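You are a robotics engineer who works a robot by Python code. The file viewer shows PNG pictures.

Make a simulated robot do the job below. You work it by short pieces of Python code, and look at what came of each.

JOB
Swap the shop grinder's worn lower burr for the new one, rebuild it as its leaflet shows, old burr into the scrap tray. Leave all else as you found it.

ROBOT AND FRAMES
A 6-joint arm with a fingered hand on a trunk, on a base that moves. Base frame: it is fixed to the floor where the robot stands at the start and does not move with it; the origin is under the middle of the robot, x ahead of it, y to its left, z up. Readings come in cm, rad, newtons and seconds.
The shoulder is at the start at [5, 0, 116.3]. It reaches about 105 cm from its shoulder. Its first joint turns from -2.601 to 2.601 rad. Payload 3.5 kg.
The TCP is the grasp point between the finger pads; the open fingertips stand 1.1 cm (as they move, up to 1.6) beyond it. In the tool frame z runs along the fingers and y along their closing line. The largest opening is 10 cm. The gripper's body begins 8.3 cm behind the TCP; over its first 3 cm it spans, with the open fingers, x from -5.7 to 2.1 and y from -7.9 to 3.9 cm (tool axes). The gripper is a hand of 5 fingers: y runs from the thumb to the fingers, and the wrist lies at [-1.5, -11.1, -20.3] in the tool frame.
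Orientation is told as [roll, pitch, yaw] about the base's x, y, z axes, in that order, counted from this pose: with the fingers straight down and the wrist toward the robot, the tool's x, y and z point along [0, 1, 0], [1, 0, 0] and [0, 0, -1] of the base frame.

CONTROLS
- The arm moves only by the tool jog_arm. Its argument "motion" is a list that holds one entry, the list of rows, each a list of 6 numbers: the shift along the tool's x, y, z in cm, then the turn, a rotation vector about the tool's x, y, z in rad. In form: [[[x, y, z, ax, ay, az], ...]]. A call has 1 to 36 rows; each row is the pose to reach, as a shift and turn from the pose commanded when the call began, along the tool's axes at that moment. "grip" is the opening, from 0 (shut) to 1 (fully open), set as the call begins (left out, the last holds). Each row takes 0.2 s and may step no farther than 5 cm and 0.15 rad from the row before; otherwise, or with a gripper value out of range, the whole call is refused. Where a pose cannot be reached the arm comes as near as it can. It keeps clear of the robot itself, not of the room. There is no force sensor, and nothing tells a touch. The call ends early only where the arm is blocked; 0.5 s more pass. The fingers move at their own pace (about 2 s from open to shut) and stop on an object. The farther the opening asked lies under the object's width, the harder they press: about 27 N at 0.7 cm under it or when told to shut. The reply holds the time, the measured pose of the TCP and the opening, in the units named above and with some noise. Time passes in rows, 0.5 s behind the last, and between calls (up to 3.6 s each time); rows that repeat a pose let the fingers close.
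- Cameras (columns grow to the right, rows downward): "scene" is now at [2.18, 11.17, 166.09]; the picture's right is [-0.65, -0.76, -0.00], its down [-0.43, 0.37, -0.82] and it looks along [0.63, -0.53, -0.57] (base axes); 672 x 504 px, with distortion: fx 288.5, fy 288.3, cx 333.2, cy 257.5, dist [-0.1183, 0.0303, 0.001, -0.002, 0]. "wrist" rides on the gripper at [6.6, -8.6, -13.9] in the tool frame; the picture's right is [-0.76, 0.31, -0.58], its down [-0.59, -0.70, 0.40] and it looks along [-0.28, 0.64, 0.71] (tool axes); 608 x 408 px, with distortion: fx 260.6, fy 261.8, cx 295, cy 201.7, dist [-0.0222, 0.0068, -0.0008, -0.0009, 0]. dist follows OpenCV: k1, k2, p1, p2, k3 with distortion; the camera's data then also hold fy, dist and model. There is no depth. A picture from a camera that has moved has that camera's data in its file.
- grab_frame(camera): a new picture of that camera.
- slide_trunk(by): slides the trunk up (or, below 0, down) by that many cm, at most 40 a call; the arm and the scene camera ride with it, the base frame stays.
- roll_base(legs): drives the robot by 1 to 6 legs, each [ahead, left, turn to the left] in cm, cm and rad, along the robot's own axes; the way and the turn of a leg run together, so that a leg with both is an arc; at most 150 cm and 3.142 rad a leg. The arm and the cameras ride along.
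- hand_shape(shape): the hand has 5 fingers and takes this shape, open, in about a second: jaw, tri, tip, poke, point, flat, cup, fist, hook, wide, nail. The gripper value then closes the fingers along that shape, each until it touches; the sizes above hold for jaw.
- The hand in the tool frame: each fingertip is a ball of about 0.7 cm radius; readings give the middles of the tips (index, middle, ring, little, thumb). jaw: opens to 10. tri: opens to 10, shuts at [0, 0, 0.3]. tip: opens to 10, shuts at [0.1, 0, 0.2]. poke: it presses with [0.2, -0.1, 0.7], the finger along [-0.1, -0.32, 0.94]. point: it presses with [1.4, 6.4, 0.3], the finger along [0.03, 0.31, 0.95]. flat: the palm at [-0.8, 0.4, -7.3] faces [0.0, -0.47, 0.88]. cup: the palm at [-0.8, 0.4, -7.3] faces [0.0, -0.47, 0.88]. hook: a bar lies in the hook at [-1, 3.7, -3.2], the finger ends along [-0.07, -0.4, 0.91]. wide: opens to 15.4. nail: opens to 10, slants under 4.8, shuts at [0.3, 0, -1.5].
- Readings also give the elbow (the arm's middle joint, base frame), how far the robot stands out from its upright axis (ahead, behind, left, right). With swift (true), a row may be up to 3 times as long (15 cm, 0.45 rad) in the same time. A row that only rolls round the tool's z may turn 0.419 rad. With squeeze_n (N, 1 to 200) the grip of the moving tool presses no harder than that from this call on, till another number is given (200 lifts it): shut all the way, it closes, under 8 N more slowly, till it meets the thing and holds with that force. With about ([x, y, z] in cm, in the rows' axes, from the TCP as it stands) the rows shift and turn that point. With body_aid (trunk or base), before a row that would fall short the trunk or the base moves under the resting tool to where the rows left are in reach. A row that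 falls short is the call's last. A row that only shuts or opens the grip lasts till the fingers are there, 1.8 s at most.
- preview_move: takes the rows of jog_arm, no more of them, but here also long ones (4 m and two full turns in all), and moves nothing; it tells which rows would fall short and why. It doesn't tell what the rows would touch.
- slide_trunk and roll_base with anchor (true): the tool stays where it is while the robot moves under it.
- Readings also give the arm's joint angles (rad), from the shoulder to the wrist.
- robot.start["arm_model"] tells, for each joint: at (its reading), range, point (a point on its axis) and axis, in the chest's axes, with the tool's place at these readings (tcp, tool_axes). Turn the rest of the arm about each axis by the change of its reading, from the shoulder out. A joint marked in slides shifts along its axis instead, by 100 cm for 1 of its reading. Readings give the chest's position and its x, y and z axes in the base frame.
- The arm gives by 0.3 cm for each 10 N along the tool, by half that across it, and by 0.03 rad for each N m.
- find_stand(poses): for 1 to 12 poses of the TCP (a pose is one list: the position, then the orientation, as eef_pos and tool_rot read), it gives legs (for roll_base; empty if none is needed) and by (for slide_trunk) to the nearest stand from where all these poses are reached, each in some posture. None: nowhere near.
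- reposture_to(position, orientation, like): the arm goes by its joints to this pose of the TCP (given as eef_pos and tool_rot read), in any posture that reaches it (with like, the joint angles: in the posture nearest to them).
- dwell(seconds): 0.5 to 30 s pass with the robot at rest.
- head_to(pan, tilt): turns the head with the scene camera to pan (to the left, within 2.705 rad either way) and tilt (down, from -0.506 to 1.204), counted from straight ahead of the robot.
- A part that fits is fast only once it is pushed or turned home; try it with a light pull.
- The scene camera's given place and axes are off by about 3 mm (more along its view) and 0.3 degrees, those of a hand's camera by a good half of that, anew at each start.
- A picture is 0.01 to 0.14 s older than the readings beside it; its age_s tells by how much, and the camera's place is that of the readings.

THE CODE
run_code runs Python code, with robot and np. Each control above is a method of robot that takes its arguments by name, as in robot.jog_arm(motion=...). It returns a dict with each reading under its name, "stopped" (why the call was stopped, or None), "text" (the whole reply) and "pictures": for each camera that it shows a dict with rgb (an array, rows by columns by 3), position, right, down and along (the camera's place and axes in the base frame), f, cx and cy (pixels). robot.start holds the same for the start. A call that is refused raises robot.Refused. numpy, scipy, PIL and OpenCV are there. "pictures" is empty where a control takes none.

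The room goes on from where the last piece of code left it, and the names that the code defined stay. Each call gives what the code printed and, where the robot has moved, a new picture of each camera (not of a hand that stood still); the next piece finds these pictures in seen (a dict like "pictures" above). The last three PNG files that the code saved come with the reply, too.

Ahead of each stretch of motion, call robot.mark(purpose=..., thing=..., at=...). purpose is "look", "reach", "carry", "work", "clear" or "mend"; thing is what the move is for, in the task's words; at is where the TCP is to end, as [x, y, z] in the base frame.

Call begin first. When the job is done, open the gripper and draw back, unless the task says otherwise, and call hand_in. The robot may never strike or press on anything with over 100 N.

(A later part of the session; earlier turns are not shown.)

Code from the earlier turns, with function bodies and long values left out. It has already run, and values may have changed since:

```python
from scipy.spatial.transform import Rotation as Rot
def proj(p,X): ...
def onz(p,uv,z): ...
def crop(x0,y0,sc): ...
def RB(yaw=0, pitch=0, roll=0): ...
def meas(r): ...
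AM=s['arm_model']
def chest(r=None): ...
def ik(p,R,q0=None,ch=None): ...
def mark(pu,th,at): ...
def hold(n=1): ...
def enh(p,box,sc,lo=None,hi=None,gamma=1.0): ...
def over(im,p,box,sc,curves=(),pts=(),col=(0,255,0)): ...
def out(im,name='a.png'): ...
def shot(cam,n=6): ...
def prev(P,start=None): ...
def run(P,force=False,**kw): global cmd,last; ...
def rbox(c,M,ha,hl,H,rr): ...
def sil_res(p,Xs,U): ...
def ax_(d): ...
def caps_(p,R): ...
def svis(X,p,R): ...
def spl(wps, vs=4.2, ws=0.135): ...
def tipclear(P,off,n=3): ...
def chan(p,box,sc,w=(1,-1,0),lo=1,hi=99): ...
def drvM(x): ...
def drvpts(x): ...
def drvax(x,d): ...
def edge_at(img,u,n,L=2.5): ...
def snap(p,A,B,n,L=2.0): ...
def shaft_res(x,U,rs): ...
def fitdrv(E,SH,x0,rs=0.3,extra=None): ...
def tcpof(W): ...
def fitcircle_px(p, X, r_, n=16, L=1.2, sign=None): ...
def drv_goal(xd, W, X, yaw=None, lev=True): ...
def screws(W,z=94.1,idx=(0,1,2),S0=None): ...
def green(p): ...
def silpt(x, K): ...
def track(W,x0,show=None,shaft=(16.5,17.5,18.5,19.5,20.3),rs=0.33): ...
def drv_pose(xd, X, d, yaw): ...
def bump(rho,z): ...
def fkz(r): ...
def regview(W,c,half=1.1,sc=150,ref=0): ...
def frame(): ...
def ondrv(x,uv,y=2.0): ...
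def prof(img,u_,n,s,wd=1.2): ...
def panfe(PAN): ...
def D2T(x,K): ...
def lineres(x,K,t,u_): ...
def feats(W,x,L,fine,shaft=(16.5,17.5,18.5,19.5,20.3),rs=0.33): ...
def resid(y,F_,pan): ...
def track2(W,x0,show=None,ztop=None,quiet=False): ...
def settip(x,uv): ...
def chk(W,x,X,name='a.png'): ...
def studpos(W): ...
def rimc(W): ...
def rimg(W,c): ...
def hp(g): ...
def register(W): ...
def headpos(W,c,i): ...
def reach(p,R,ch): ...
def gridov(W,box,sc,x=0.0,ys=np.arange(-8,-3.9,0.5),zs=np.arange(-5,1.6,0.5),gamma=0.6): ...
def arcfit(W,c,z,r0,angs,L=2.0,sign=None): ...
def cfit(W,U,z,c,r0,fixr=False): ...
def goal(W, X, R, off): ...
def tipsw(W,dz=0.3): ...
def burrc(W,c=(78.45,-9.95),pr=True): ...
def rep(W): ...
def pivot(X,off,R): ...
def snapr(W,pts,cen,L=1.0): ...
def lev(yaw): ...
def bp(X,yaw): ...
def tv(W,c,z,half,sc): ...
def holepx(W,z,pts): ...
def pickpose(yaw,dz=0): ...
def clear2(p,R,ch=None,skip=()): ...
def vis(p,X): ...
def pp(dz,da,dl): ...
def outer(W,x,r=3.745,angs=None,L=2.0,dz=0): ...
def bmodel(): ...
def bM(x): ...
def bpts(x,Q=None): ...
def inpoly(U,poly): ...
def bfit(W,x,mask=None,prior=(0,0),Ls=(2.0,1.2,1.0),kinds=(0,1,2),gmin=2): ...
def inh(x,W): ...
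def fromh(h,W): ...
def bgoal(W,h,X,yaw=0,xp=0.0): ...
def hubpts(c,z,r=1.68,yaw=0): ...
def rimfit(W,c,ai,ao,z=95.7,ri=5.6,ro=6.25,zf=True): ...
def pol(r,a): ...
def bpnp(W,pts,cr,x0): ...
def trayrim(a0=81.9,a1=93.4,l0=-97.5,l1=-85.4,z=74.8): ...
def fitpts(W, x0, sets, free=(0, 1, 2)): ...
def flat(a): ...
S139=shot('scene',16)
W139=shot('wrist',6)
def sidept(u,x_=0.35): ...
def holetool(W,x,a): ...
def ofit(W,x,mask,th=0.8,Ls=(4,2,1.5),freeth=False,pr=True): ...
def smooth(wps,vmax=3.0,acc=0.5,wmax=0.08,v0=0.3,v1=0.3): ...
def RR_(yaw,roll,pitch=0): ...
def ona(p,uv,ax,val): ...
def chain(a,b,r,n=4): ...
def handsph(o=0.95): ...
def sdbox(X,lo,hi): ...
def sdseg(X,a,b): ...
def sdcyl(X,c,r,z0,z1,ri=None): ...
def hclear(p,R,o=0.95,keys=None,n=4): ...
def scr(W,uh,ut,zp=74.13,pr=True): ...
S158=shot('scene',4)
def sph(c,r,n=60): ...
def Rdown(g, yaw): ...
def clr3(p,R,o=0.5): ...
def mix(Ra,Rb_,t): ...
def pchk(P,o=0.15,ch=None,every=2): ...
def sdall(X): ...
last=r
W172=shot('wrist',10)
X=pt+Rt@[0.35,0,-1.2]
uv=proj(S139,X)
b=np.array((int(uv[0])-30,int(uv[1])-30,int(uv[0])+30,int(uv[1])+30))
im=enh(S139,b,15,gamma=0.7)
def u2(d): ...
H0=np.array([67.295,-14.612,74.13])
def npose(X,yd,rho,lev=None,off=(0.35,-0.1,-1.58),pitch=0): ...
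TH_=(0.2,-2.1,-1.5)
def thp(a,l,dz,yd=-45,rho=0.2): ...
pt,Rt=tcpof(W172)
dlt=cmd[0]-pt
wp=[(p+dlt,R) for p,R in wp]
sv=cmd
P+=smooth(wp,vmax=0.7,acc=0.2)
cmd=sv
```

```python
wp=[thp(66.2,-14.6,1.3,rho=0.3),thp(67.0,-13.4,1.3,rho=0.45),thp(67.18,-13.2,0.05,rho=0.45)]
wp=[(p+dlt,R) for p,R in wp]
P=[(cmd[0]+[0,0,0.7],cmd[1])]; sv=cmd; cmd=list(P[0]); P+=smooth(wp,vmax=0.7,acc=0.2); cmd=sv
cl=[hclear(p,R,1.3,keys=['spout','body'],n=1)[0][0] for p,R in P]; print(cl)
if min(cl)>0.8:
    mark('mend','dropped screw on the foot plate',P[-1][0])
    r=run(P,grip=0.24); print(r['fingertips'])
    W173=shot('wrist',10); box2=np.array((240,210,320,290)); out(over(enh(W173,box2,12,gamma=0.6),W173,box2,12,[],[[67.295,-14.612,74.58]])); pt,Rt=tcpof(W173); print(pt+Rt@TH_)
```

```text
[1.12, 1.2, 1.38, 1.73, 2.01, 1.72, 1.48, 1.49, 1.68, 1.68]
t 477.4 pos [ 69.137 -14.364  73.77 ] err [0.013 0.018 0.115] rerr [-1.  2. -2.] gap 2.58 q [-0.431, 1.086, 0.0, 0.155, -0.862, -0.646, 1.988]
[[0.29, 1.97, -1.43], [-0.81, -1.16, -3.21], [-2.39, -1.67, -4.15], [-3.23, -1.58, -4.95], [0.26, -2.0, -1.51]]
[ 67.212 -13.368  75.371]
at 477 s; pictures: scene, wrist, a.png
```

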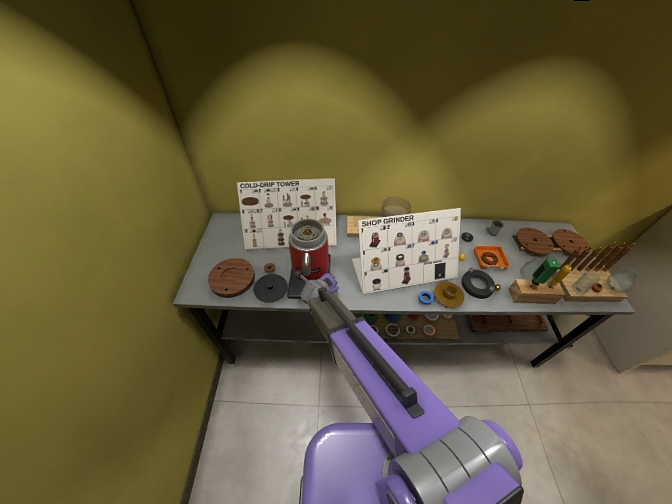

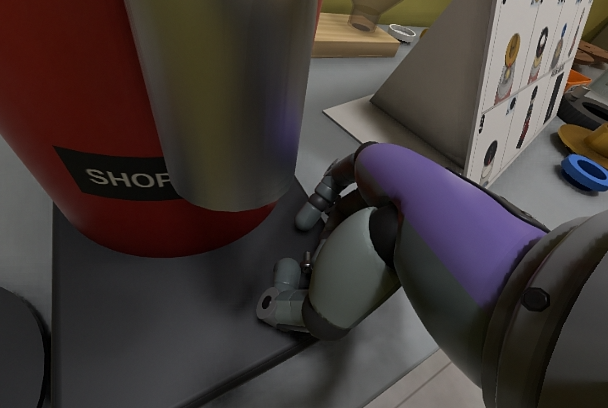

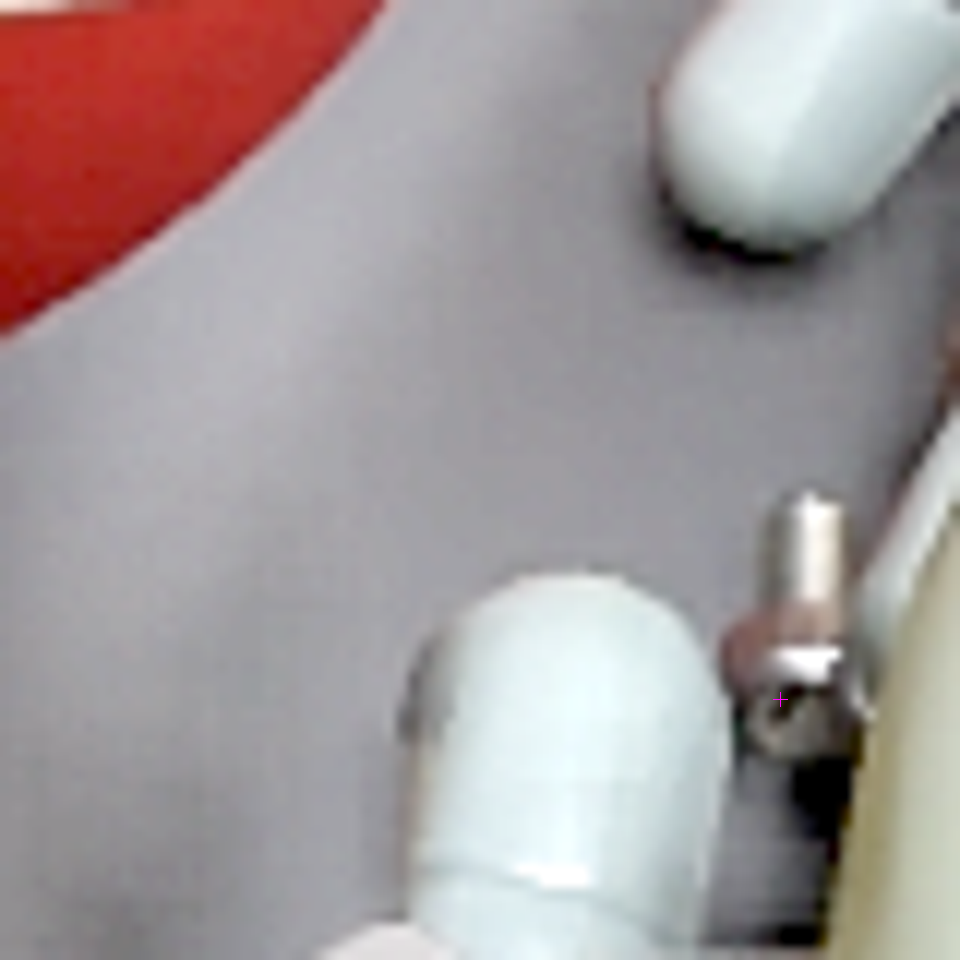

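```python
c2=crop(240,210,12); Hd,Tp=scr(W173,c2(805,688),c2(808,510),zp=74.16)
dlt=cmd[0]-pt; dlt[2]=-0.2
wp=[thp(67.1,-14.3,0.02,rho=0.35),thp(66.8,-15.65,0.02,rho=0.2)]
wp=[(p+dlt,R) for p,R in wp]
P=smooth(wp,vmax=0.4,acc=0.1,v0=0.25,v1=0.15); print(len(P),[hclear(p,R,1.3,keys=['spout','body'],n=1)[0][0] for p,R in P])
r=run(P); print(r['fingertips'])
W174=shot('wrist',10); out(enh(W174,box2,12,gamma=0.6)); pt,Rt=tcpof(W174); print(pt+Rt@TH_)
```

```text
head [ 67.302 -14.764  74.58 ] tip [ 68.276 -15.363  74.36 ] len 1.16 dir -32.0 | tool [-0.977 -1.049 -1.193] [-0.835  0.065 -0.883]
8 [1.57, 1.31, 1.04, 0.78, 0.53, 0.29, 0.12, 0.01]
t 479.4 pos [ 68.462 -16.942  73.57 ] err [ 0.011 -0.008  0.07 ] rerr [ 1. -1.  2.] gap 2.41 q [-0.424, 1.129, 0.0, 0.171, -0.745, -0.86, 1.721]
[[0.3, 1.94, -1.44], [-0.81, -1.16, -3.21], [-2.39, -1.67, -4.15], [-3.23, -1.58, -4.95], [0.26, -2.0, -1.51]]
[ 67.007 -15.625  75.127]
at 479 s; pictures: scene, wrist, a.png
```

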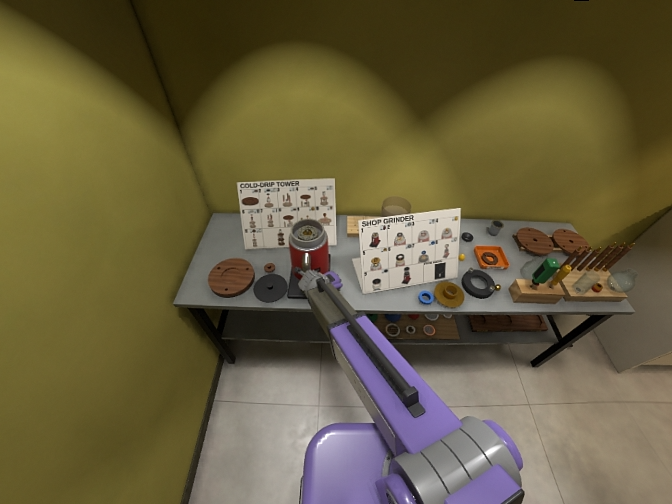

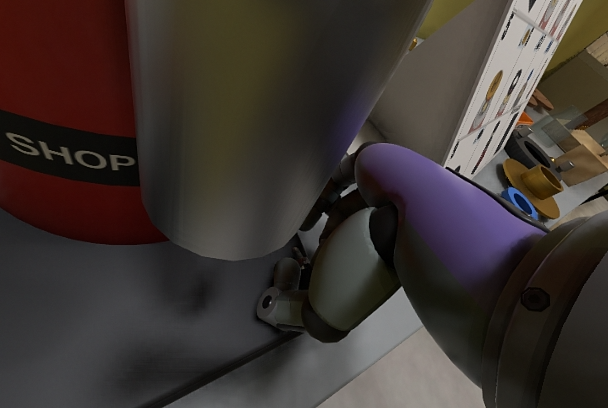

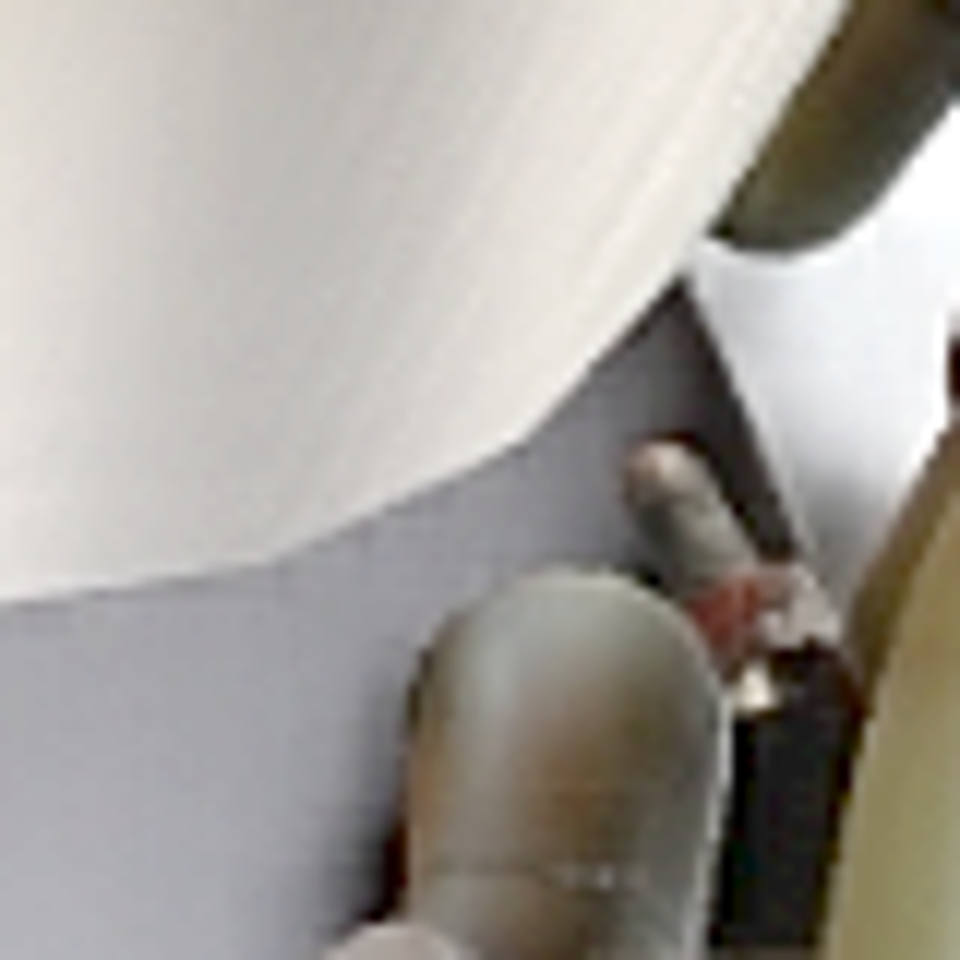

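```python
Hd,Tp=scr(W174,c2(765,638),c2(662,472),zp=74.16)
print(hclear(*meas(last),1.3))
print([onz(W174,c2(*uv),73.95).round(2) for uv in ((700,300),(790,520))])
out(tv(W174,Hd,74.3,3,120))
```

```text
head [ 67.293 -17.039  74.58 ] tip [ 68.33  -16.985  74.36 ] len 1.06 dir 3.0 | tool [-0.697 -0.901 -1.126] [ 0.012 -0.201 -0.759]
[(0.04, 'spout', [6.6, -8.6, -13.9]), (0.18, 'plate', [0.2, -2.1, -1.5]), (2.28, 'bench', [0.2, -2.1, -1.5]), (3.47, 'body', [0.4, 2.0, -1.5])]
[array([ 69.32, -17.91,  73.95]), array([ 67.97, -17.89,  73.95])]
at 479 s; pictures: a.png
```

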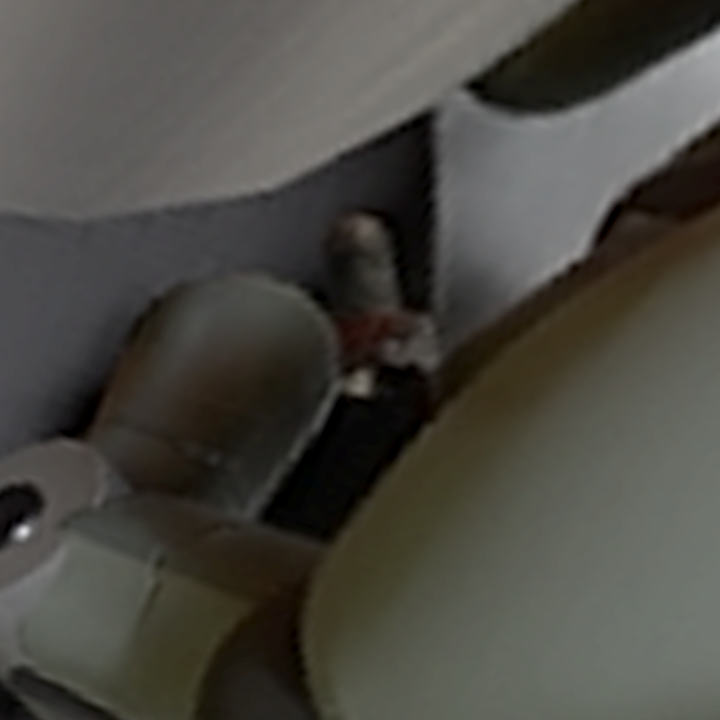

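```python
MID=np.array([0.3,-0.05,-1.28])
def Rscr(dirdeg,rho,beta):
    R=RB(np.radians(dirdeg-90),0,rho); ax=u2(dirdeg)*np.cos(0.26)+[0,0,-np.sin(0.26)]
    return Rot.from_rotvec(ax*beta).as_matrix()@R
Hc=np.array([Hd[0],Hd[1],74.6])
for rho in (0.25,0.35,0.45,0.55):
  for beta in (0.17,):
    R=Rscr(7,rho,beta); X=Hc+0.13*u2(7)-0.15*u2(97)+[0,0,0.33]; p=X-R@MID
    ax=u2(7)*np.cos(0.26)+[0,0,-np.sin(0.26)]
    print(rho,beta,'index drop',(R@[0,1,0])[2].round(2),'d',(R.T@ax).round(2),ik(p,R),hclear(p,R,0.5,keys=['spout','body','bench','shop'],n=3),hclear(p+[0,0,1.2],R,0.5,keys=['spout'],n=1))
```

```text
0.25 0.17 index drop -0.16 d [ 0.87 -0.    0.49] (array([-0.443,  1.179,  0.   ,  0.208, -0.565, -1.231,  2.269]), []) [(-2.43, 'spout', [6.9, -9.2, -14.6]), (-1.14, 'body', [6.9, -9.2, -14.6]), (2.17, 'bench', [0.4, 1.2, -1.5])] [(-1.49, 'spout', [6.9, -9.2, -14.6])]
0.35 0.17 index drop -0.16 d [0.82 0.   0.57] (array([-0.456,  1.16 ,  0.   ,  0.196, -0.627, -1.163,  2.372]), []) [(-1.37, 'spout', [6.9, -9.2, -14.6]), (0.33, 'body', [6.9, -9.2, -14.6]), (2.17, 'bench', [0.4, 1.2, -1.5])] [(-0.42, 'spout', [6.9, -9.2, -14.6])]
0.45 0.17 index drop -0.16 d [0.76 0.   0.65] (array([-0.469,  1.139,  0.   ,  0.186, -0.699, -1.102,  2.486]), []) [(-0.42, 'spout', [6.9, -9.2, -14.6]), (1.81, 'body', [6.9, -9.2, -14.6]), (2.16, 'bench', [0.4, 1.2, -1.5])] [(0.54, 'spout', [6.9, -9.2, -14.6])]
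0.55 0.17 index drop -0.16 d [ 0.69 -0.    0.72] (array([-0.483,  1.116,  0.   ,  0.178, -0.781, -1.048,  2.61 ]), []) [(0.42, 'spout', [6.9, -9.2, -14.6]), (2.16, 'bench', [0.4, 1.2, -1.5]), (3.3, 'body', [6.9, -9.2, -14.6])] [(1.33, 'spout', [0.2, -4.6, -5.5])]
at 479 s; pictures: none, as the robot has not moved
```

```python
RG=Rscr(6,0.64,0.17); XG=Hc+0.13*u2(6)-0.12*u2(96)+[0,0,0.33]
pg,Rg=goal(W174,XG+[0,0,1.1],RG,MID)
c0,Rc0=cmd[0].copy(),cmd[1].copy()
m0=c0+Rc0@MID; m1=pg+Rg@MID
R1=RB(np.radians(-48),0,0.45); R2=mix(R1,Rg,0.55)
wp=[(m0+[-0.2,0.15,0.8]-mix(Rc0,R1,0.4)@MID,mix(Rc0,R1,0.4)),(m0*0.6+m1*0.4+[0,0,1.1]-R1@MID,R1),(m1+[0.1,0,0.4]-R2@MID,R2),(pg,Rg)]
P=smooth(wp,vmax=1.2,acc=0.3,wmax=0.11)
for p,R in P: print((p+R@MID).round(2),(p+R@TH_).round(2),[(a,b) for a,b,c in hclear(p,R,0.9,n=3)])
print(prev(P)[0])
```

```text
[ 68.37 -16.77  75.11] [ 66.83 -15.41  75.3 ] [(0.37, 'spout'), (0.4, 'plate'), (2.5, 'bench')]
[ 68.25 -16.72  75.6 ] [ 66.71 -15.35  75.77] [(0.87, 'plate'), (1.04, 'spout'), (2.97, 'bench')]
[ 68.12 -16.83  76.13] [ 66.6  -15.45  76.29] [(1.39, 'plate'), (2.01, 'spout'), (3.49, 'bench')]
[ 67.96 -16.95  76.35] [ 66.5  -15.51  76.51] [(1.61, 'plate'), (2.71, 'spout'), (3.71, 'bench')]
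[ 67.81 -16.99  76.34] [ 66.49 -15.41  76.53] [(1.62, 'plate'), (2.58, 'spout'), (3.72, 'bench')]
[ 67.62 -17.02  76.33] [ 66.45 -15.33  76.55] [(1.64, 'plate'), (2.5, 'spout'), (3.71, 'bench')]
[ 67.46 -17.04  76.32] [ 66.46 -15.25  76.58] [(1.66, 'plate'), (2.42, 'spout'), (3.67, 'bench')]
[ 67.4  -17.05  76.3 ] [ 66.57 -15.19  76.6 ] [(1.64, 'plate'), (2.18, 'spout'), (3.6, 'bench')]
[ 67.36 -17.06  76.21] [ 66.71 -15.13  76.56] [(1.53, 'plate'), (1.94, 'spout'), (3.33, 'bench')]
[ 67.34 -17.06  76.08] [ 66.84 -15.09  76.48] [(1.38, 'plate'), (1.77, 'spout'), (3.04, 'bench')]
[ 67.32 -17.05  75.98] [ 66.93 -15.07  76.41] [(1.26, 'plate'), (1.66, 'spout'), (2.82, 'bench')]
[ 67.31 -17.05  75.92] [ 66.99 -15.06  76.36] [(1.18, 'plate'), (1.59, 'spout'), (2.69, 'bench')]
True
at 479 s; pictures: scene, wrist
```

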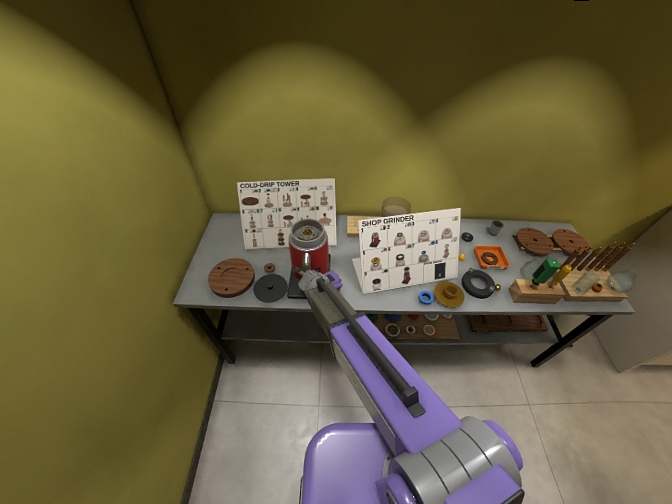

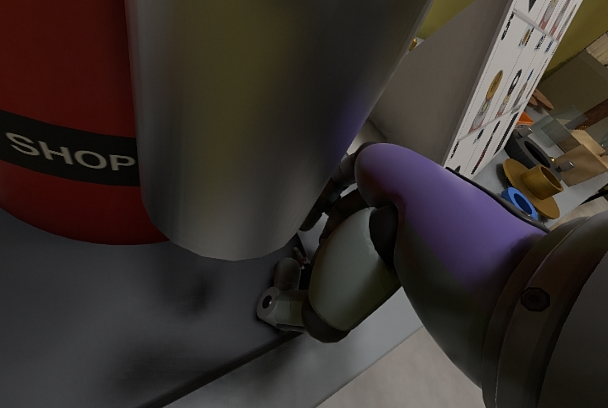

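```python
mark('mend','dropped screw on the foot plate',pg)
r=run(P); print(r['fingertips'])
W175=shot('wrist',10); box=np.array((255,205,335,285)); out(over(enh(W175,box,12,gamma=0.6),W175,box,12,[],[Hc])); pt,Rt=tcpof(W175); print(pt+Rt@MID)
```

```text
t 482.3 pos [ 67.797 -17.056  74.71 ] err [-0.028 -0.182 -0.007] rerr [-2. -2. -2.] gap 2.45 q [-0.501, 1.105, 0.0, 0.173, -0.862, -1.038, 2.744]
[[0.3, 1.94, -1.44], [-0.81, -1.16, -3.21], [-2.39, -1.67, -4.15], [-3.23, -1.58, -4.95], [0.26, -2.0, -1.51]]
[ 67.316 -17.186  76.016]
at 482 s; pictures: scene, wrist, a.png
```

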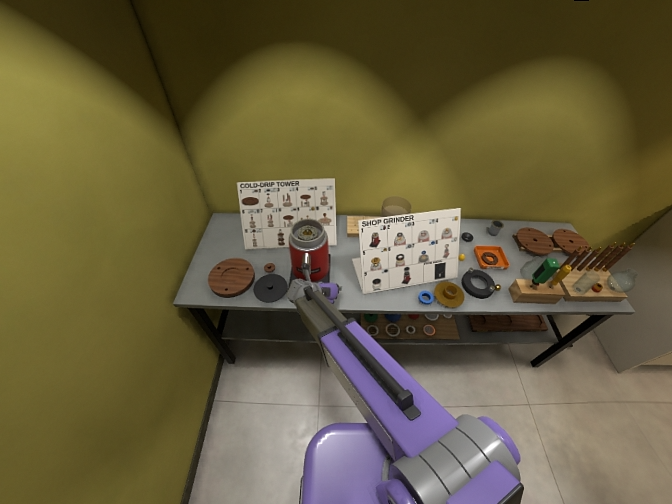

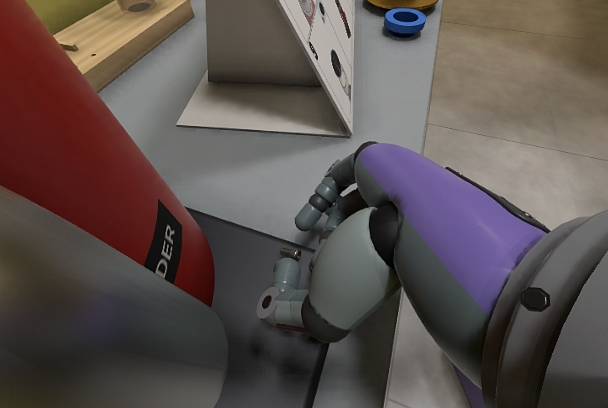

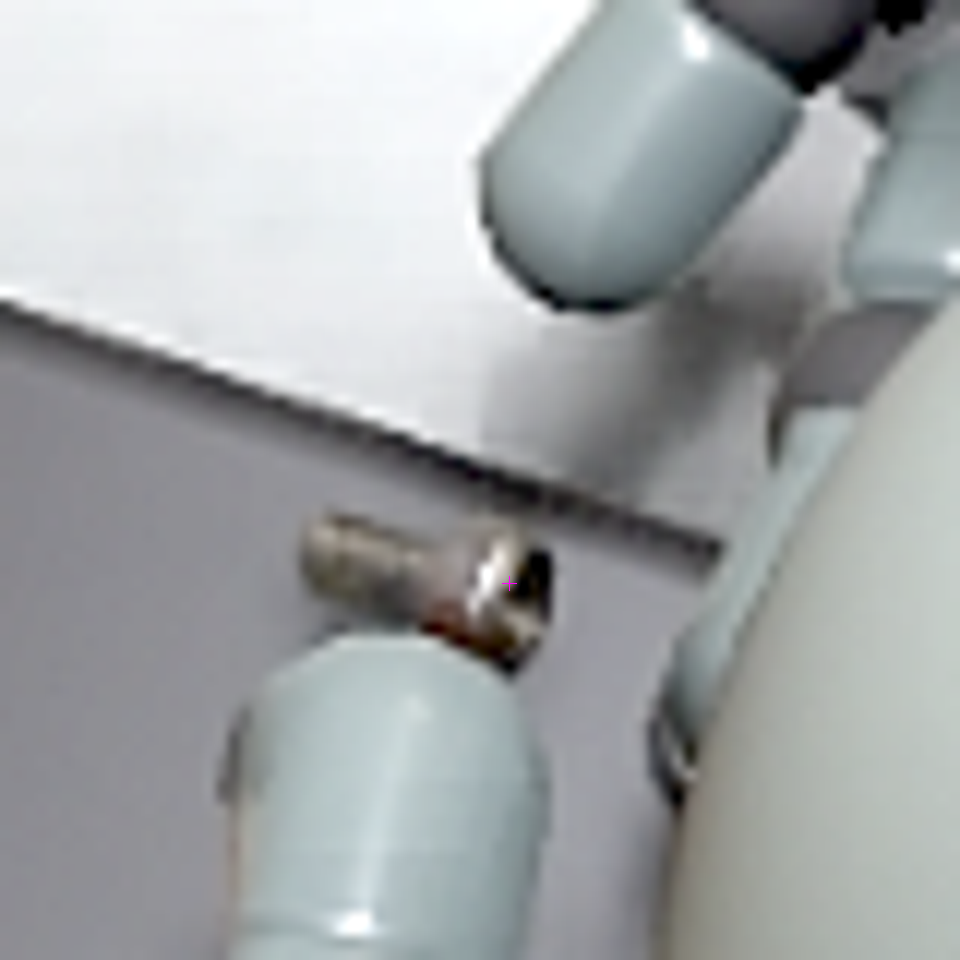

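```python
c3=crop(255,205,12); Hd,Tp=scr(W175,c3(490,592),c3(324,556),zp=74.16)
Hc=np.array([Hd[0],Hd[1],74.6]); dd=np.degrees(np.arctan2(*(Tp-Hd)[1::-1]))
XG=Hc+0.13*u2(6)-0.12*u2(96)+[0,0,0.36]
p,R=goal(W175,XG,RG,MID); c0=cmd[0].copy(); print(p-c0)
r=run([(c0+(p-c0)*[1,1,f],R) for f in (0.15,0.4,0.65,0.85,1)],grip=0.14); print(r['fingertips'])
W176=shot('wrist',10); out(over(enh(W176,box,12,gamma=0.6),W176,box,12,[],[Hc])); pt,Rt=tcpof(W176); print(pt+Rt@MID)
```

```text
head [ 67.378 -16.959  74.58 ] tip [ 68.382 -16.918  74.36 ] len 1.03 dir 2.0 | tool [-0.509 -0.037 -0.071] [0.168 0.012 0.702]
[ 0.198  0.126 -1.058]
t 483.8 pos [ 67.976 -16.815  73.64 ] err [-0.047 -0.067 -0.019] rerr [-5.  1.  2.] gap 1.36 q [-0.499, 1.096, 0.0, 0.178, -0.86, -1.03, 2.735]
[[0.42, 1.3, -1.7], [-0.81, -1.16, -3.21], [-2.43, -1.67, -4.05], [-3.38, -1.54, -4.9], [0.29, -1.47, -1.44]]
[ 67.505 -17.095  75.153]
at 484 s; pictures: scene, wrist, a.png
```

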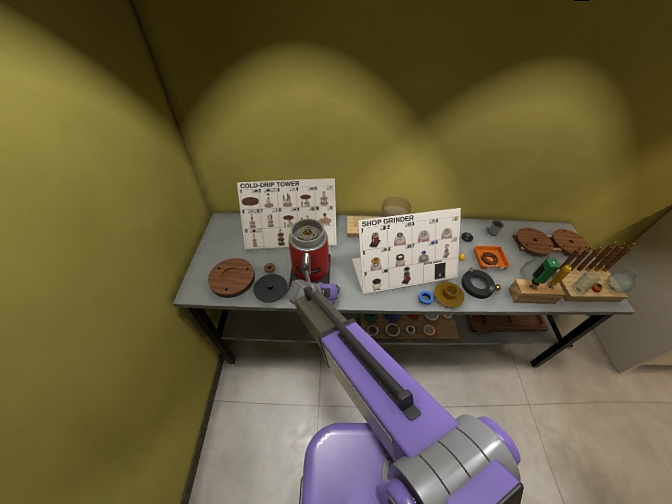

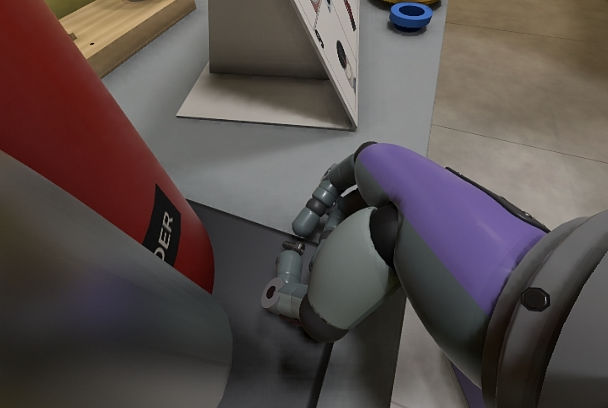

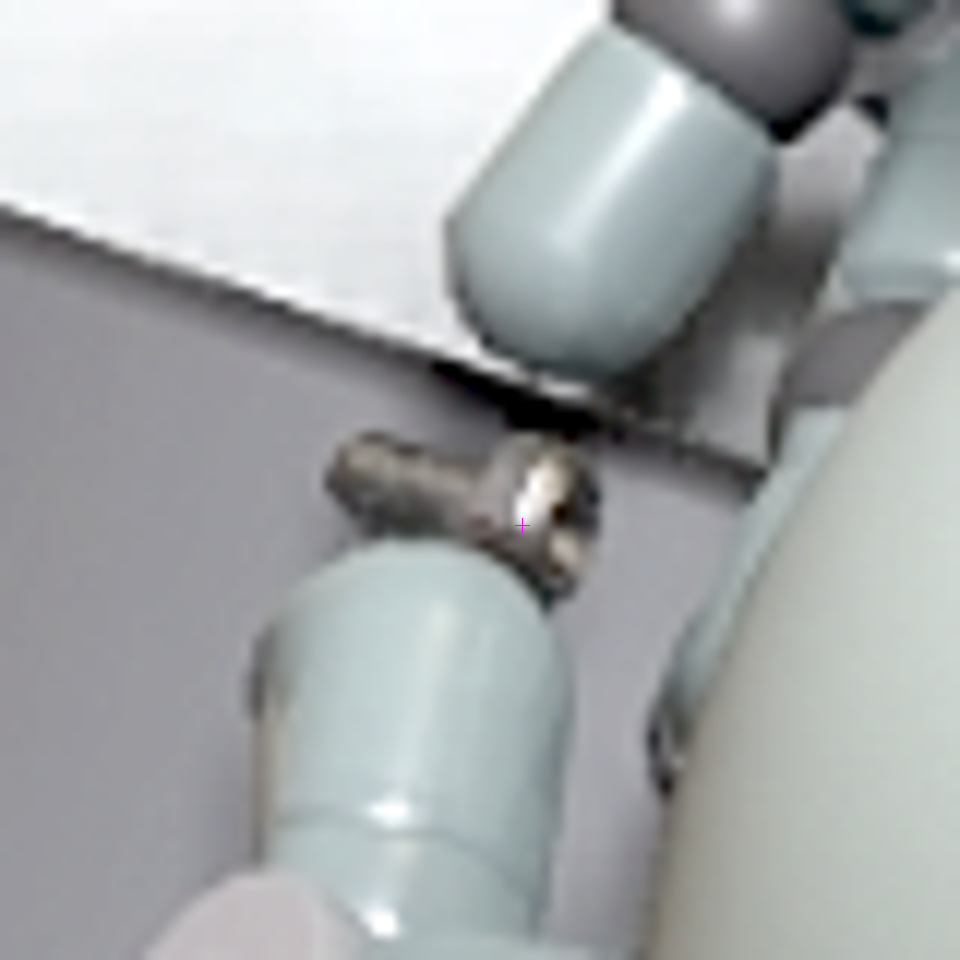

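```python
c0=cmd[0].copy(); R=cmd[1]
r=run([(c0+[0,0,-0.2],R),(c0+[-0.02,0,-0.36],R)]); print(r['fingertips'])
W177=shot('wrist',10); out(over(enh(W177,box,12,gamma=0.6),W177,box,12,[],[Hc])); pt,Rt=tcpof(W177); print(pt+Rt@MID)
```

```text
t 484.8 pos [ 67.933 -16.848  73.61 ] err [-0.069 -0.1    0.311] rerr [-9.  5.  6.] gap 1.28 q [-0.501, 1.096, 0.0, 0.18, -0.862, -1.031, 2.731]
[[0.42, 1.3, -1.7], [-0.81, -1.16, -3.21], [-2.32, -1.63, -4.11], [-3.41, -1.63, -4.78], [0.29, -1.47, -1.44]]
[ 67.345 -17.11   75.131]
at 485 s; pictures: scene, wrist, a.png
```

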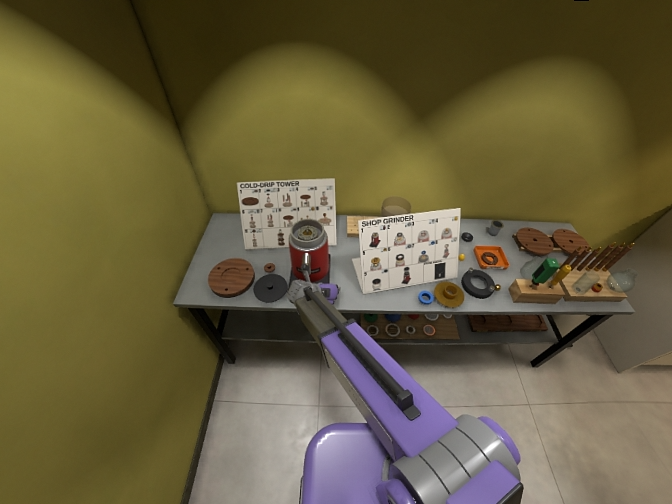

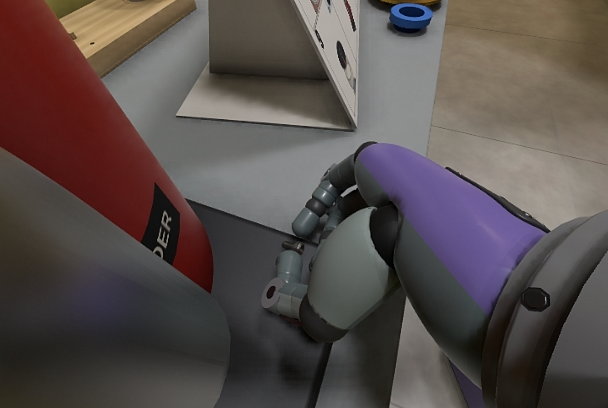

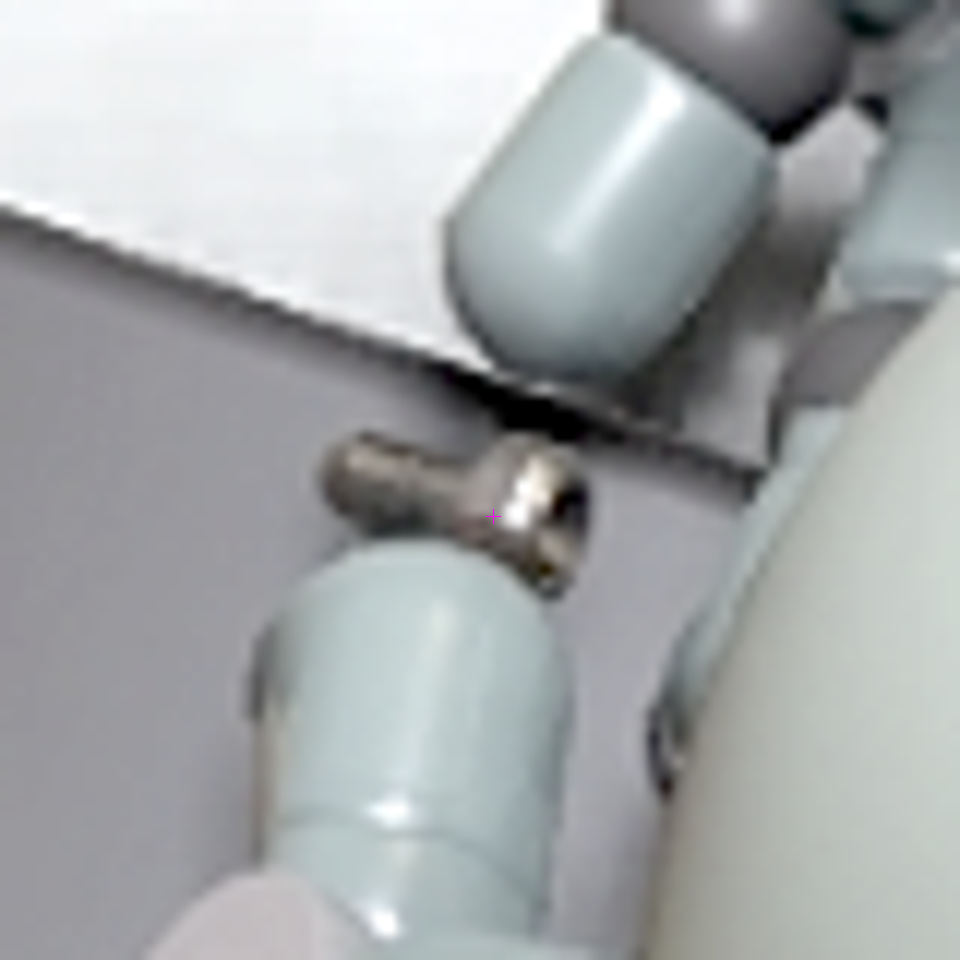

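```python
THc=np.array([0.29,-1.47,-0.6])
X=cmd[0]+cmd[1]@THc+[0,0,0.27]-0.1*u2(96)
ax=u2(6)*np.cos(0.26)+[0,0,-np.sin(0.26)]
R=Rot.from_rotvec(ax*0.07).as_matrix()@cmd[1]; p=X-R@THc
print(p-cmd[0],hclear(p,R,0.5,keys=['spout','body','bench'],n=3),hclear(*cmd,0.5,keys=['spout'],n=1))
r=run([(cmd[0]+[0,0,0.3],cmd[1]),(p,R)]); print(r['fingertips'])
W178=shot('wrist',10)
r=run(hold(6),grip=0.045,squeeze_n=5); print(r['fingertips'])
W179=shot('wrist',10)
b2=np.array((270,215,320,270)); out(np.hstack([enh(W,b2,14,gamma=0.6) for W in (W178,W179)]))
```

```text
[-0.02  -0.04   0.181] [(1.18, 'spout', [6.9, -9.2, -14.6]), (1.32, 'bench', [-4.4, 2.4, -5.1]), (3.41, 'body', [0.7, -3.6, -2.2])] [(0.56, 'spout', [6.9, -9.2, -14.6])]
t 485.7 pos [ 68.096 -16.8    73.93 ] err [ 0.114 -0.012  0.45 ] rerr [-10.   2.   5.] gap 1.28 q [-0.483, 1.103, 0.0, 0.173, -0.803, -0.997, 2.726]
[[0.3, 1.27, -1.47], [-0.81, -1.16, -3.21], [-2.36, -1.62, -4.15], [-3.41, -1.63, -4.78], [0.29, -1.47, -1.44]]
t 488.1 pos [ 68.112 -16.816  73.56 ] err [ 0.129 -0.028  0.08 ] rerr [-2.  1. -1.] gap 0.41 q [-0.485, 1.101, 0.0, 0.175, -0.801, -0.993, 2.737]
[[0.38, 0.92, -1.56], [-0.92, -1.37, -3.51], [-2.32, -1.85, -4.4], [-3.31, -1.69, -5.11], [0.35, -1.01, -1.59]]
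at 488 s; pictures: scene, wrist, a.png
```

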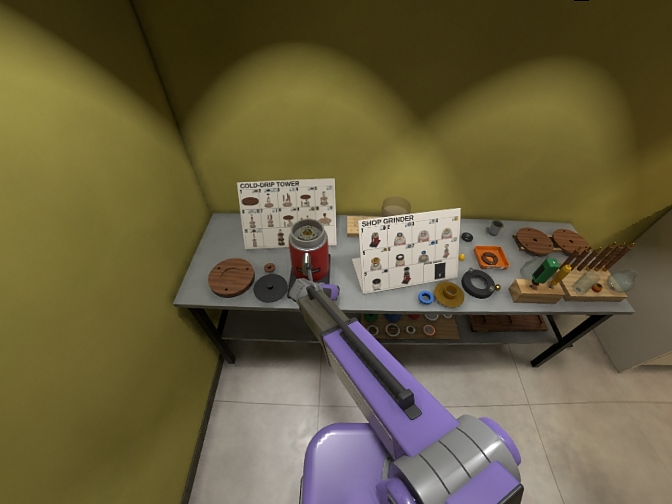

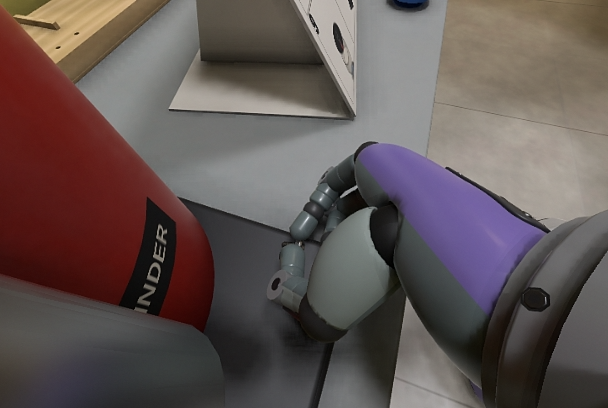

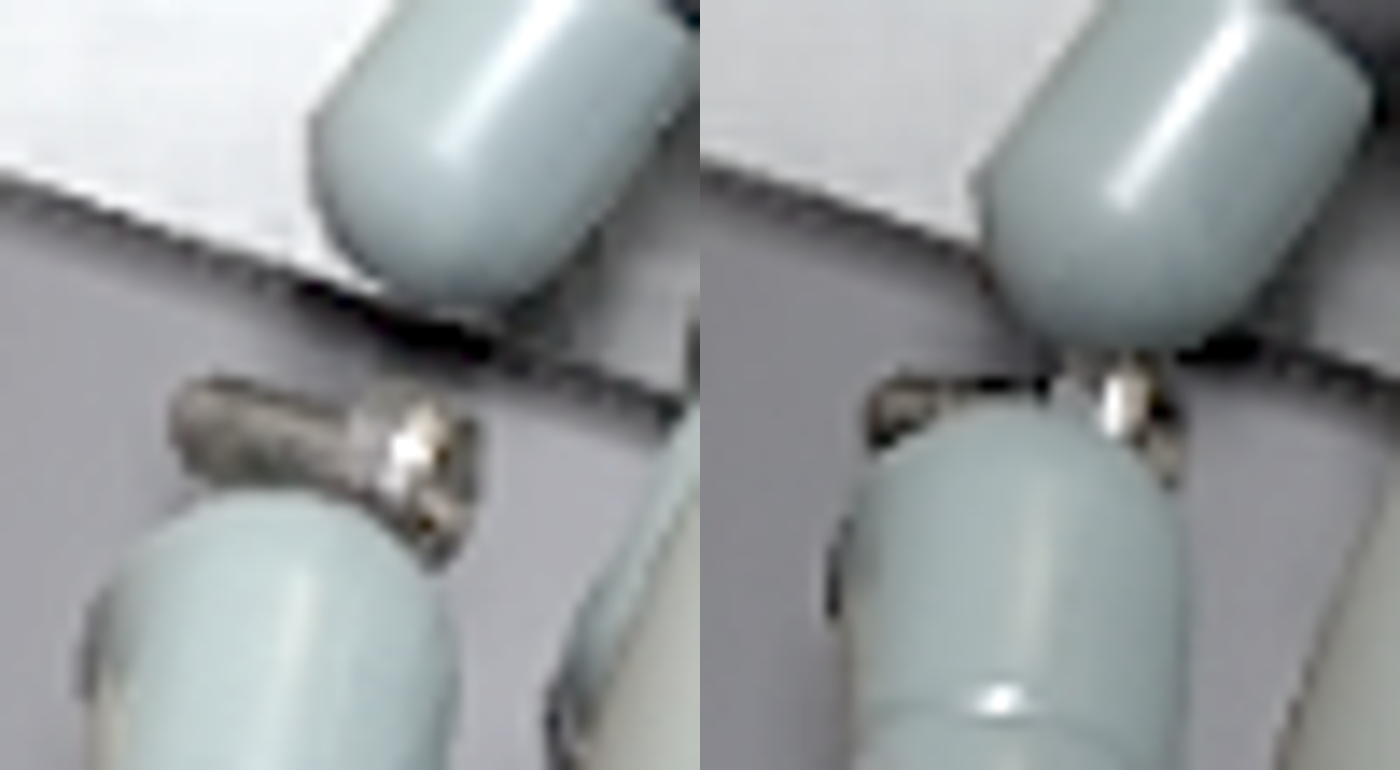

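```python
c0=cmd[0].copy(); R=cmd[1]
mark('carry','screw',c0+[-0.3,0.6,1.0])
r=run([(c0+[0,0,0.2],R),(c0+[0,0.1,0.55],R),(c0+[-0.15,0.35,0.85],R),(c0+[-0.3,0.6,1.0],R)]); print(r['fingertips'])
Ws=[shot('wrist',8)]
r=robot.dwell(seconds=2); last=r; print(r['t'],r['finger_gap'],r['fingertips'][0],r['fingertips'][4]); Ws.append(shot('wrist',8))
out(np.hstack([enh(W,b2,10,gamma=0.6) for W in [W179]+Ws]))
```

```text
t 489.2 pos [ 67.633 -16.186  74.46 ] err [-0.05   0.002 -0.02 ] rerr [ 1. -1. -0.] gap 0.44 q [-0.497, 1.11, 0.0, 0.169, -0.798, -1.009, 2.742]
[[0.35, 1.02, -1.54], [-0.9, -1.11, -3.28], [-2.39, -1.76, -4.18], [-3.34, -1.55, -4.83], [0.3, -0.99, -1.44]]
491.4 0.45 [0.35, 1.02, -1.54] [0.3, -0.99, -1.44]
at 491 s; pictures: scene, wrist, a.png
```

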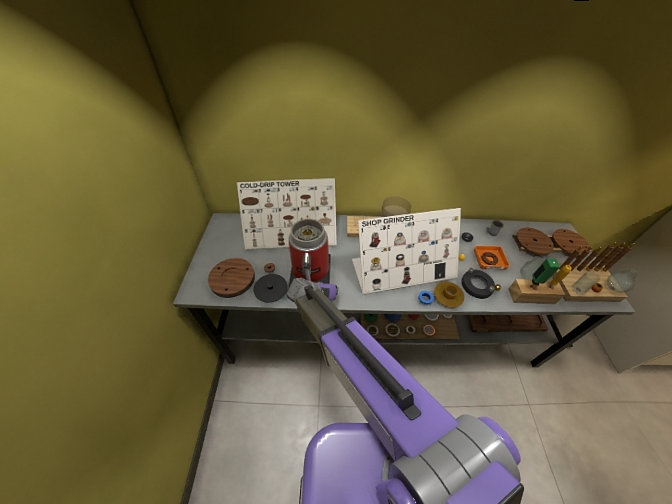

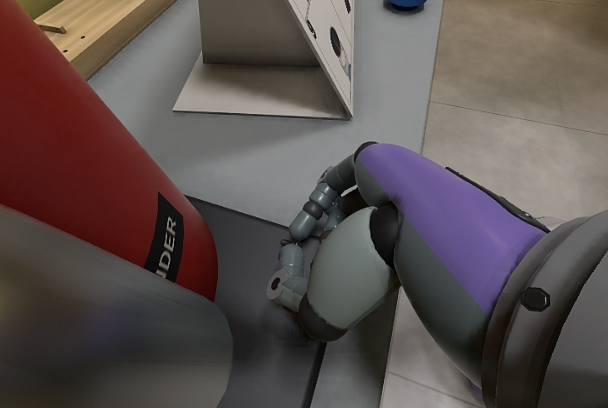

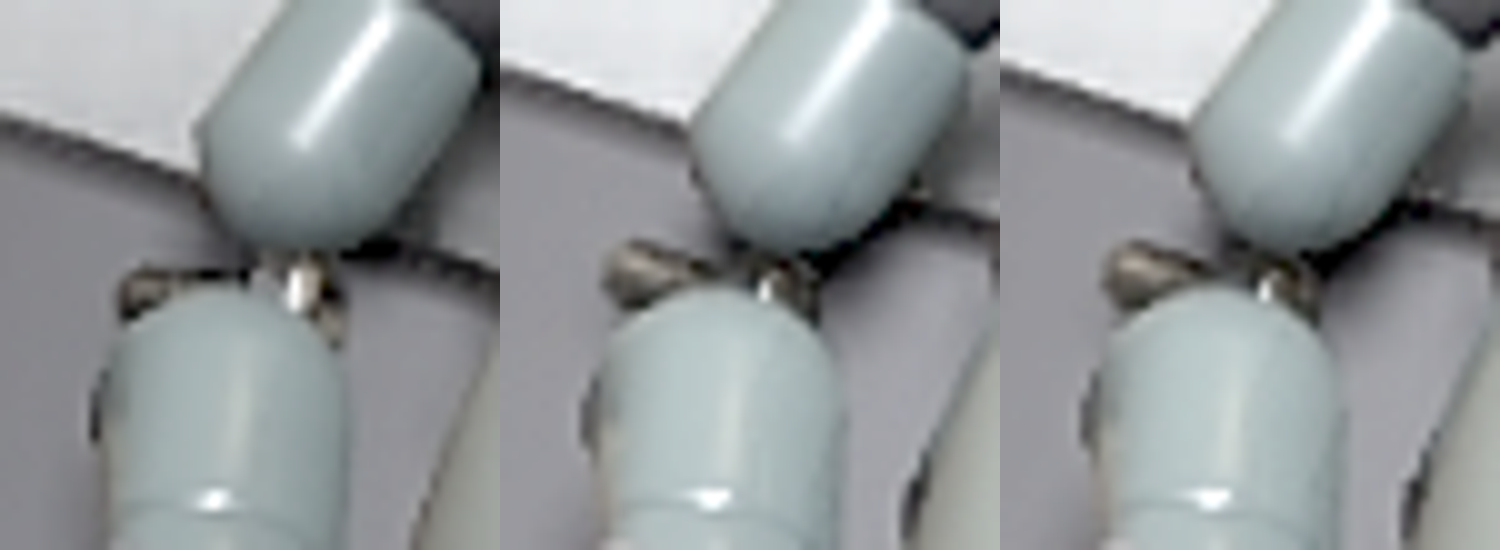

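```python
W180=shot('wrist',14)
c4=crop(270,215,14); c5=crop(270,215,10)
scr(W178,c4(415,470),c4(195,415),zp=74.16)
scr(W179,c4(1120-700,425),c4(890-700,410),zp=74.16)
scr(W180,c5(272,305),c5(122,272),zp=74.16)
b6=np.array((262,220,322,280))
out(np.hstack([enh(W,b6,13,gamma=0.8,lo=15,hi=110) for W in (W179,W180)]))
```

```text
head [ 67.327 -16.955  74.58 ] tip [ 68.427 -16.931  74.36 ] len 1.12 dir 1.0 | tool [-0.22  -0.021 -0.859] [ 0.55   0.056 -0.045]
head [ 67.281 -17.078  74.58 ] tip [ 68.346 -16.868  74.36 ] len 1.11 dir 11.0 | tool [-0.047  0.038 -1.087] [ 0.672 -0.071 -0.252]
head [ 67.221 -16.766  74.58 ] tip [ 68.305 -16.723  74.36 ] len 1.11 dir 2.0 | tool [-0.222  0.393 -0.373] [0.528 0.448 0.44 ]
at 491 s; pictures: a.png
```

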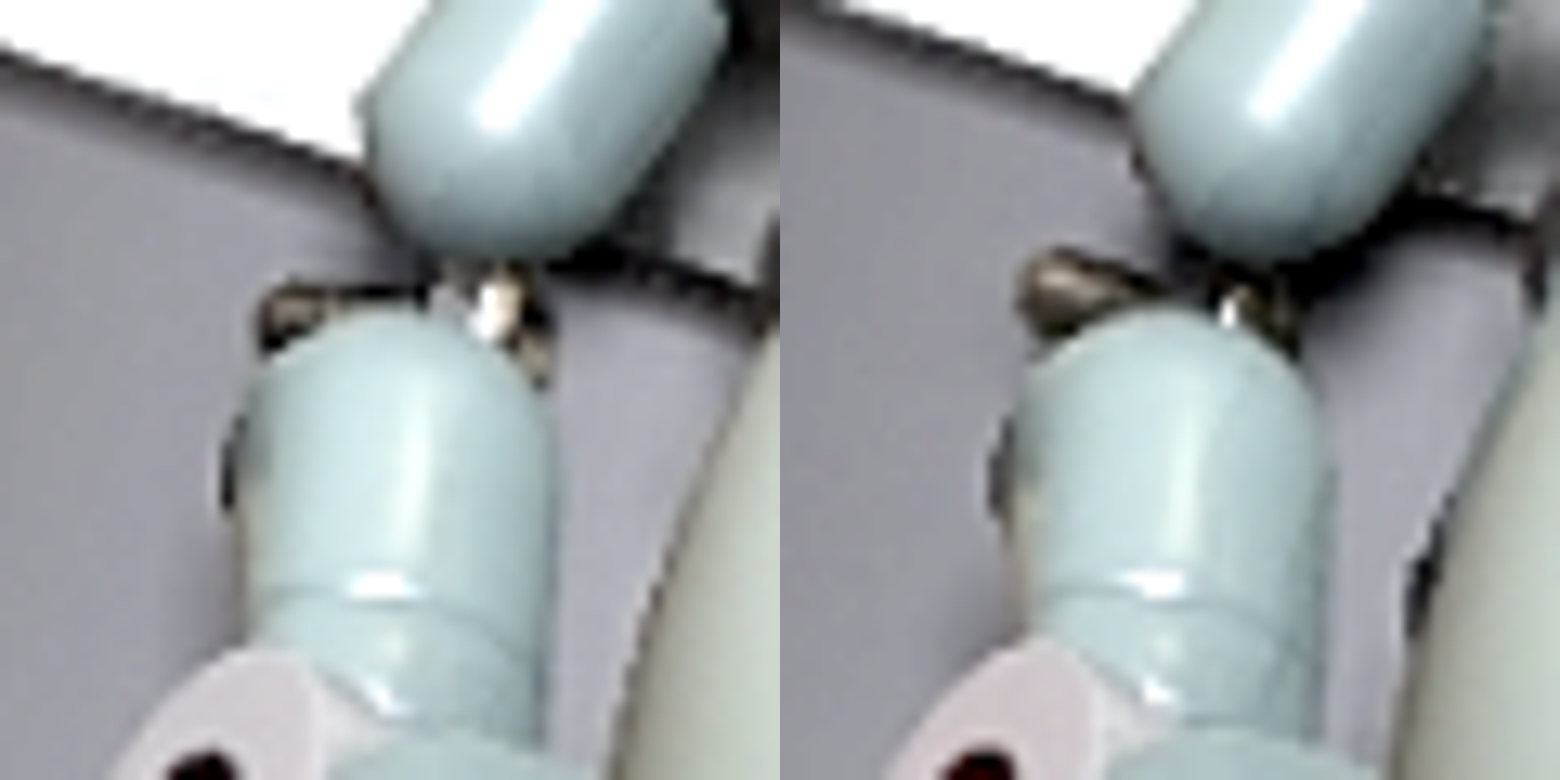

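```python
H7,_=scr(W177,c3(527,512),c3(342,470),zp=74.16); pt7,Rt7=tcpof(W177); off7=Rt7.T@(H7-pt7)
H0_,T0_=scr(W180,c5(272,305),c5(122,272),zp=74.16)
RG=Rscr(7,0.63,0.16)
p,R=goal(W180,H0_-0.12*u2(97)+[0,0,0.0],RG,off7); print(p,p-cmd[0],hclear(p,R,0.5,keys=['spout'],n=1))
p[2]=73.52
c0=cmd[0].copy()
mark('mend','dropped screw on the foot plate',p)
r=run([(c0+(p-c0)*[0.5,0.5,0],mix(cmd[1],R,0.5)),(c0+(p-c0)*[1,1,0.05],R),(c0+(p-c0)*[1,1,0.4],R),(c0+(p-c0)*[1,1,0.8],R),(p,R)],grip=0.135); print(r['fingertips'])
W181=shot('wrist',10); out(enh(W181,box,12,gamma=0.6)); pt,Rt=tcpof(W181); print(pt+Rt@MID)
```

```text
head [ 67.218 -17.053  74.58 ] tip [ 68.288 -17.007  74.36 ] len 1.09 dir 2.0 | tool [-0.125 -0.028 -0.904] [ 0.616  0.03  -0.102]
head [ 67.221 -16.766  74.58 ] tip [ 68.305 -16.723  74.36 ] len 1.11 dir 2.0 | tool [-0.222  0.393 -0.373] [0.528 0.448 0.44 ]
[ 67.94  -16.621  73.899] [ 0.257 -0.433 -0.581] [(0.98, 'spout', [6.6, -8.6, -13.9])]
t 492.9 pos [ 67.96  -16.517  73.72 ] err [0.021 0.104 0.2  ] rerr [-1.  3.  4.] gap 1.25 q [-0.504, 1.096, 0.0, 0.178, -0.86, -1.028, 2.712]
[[0.38, 1.31, -1.45], [-0.93, -1.08, -3.32], [-2.39, -1.76, -4.18], [-3.33, -1.58, -4.87], [0.29, -1.45, -1.51]]
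[ 67.261 -16.803  75.081]
at 493 s; pictures: scene, wrist, a.png
```

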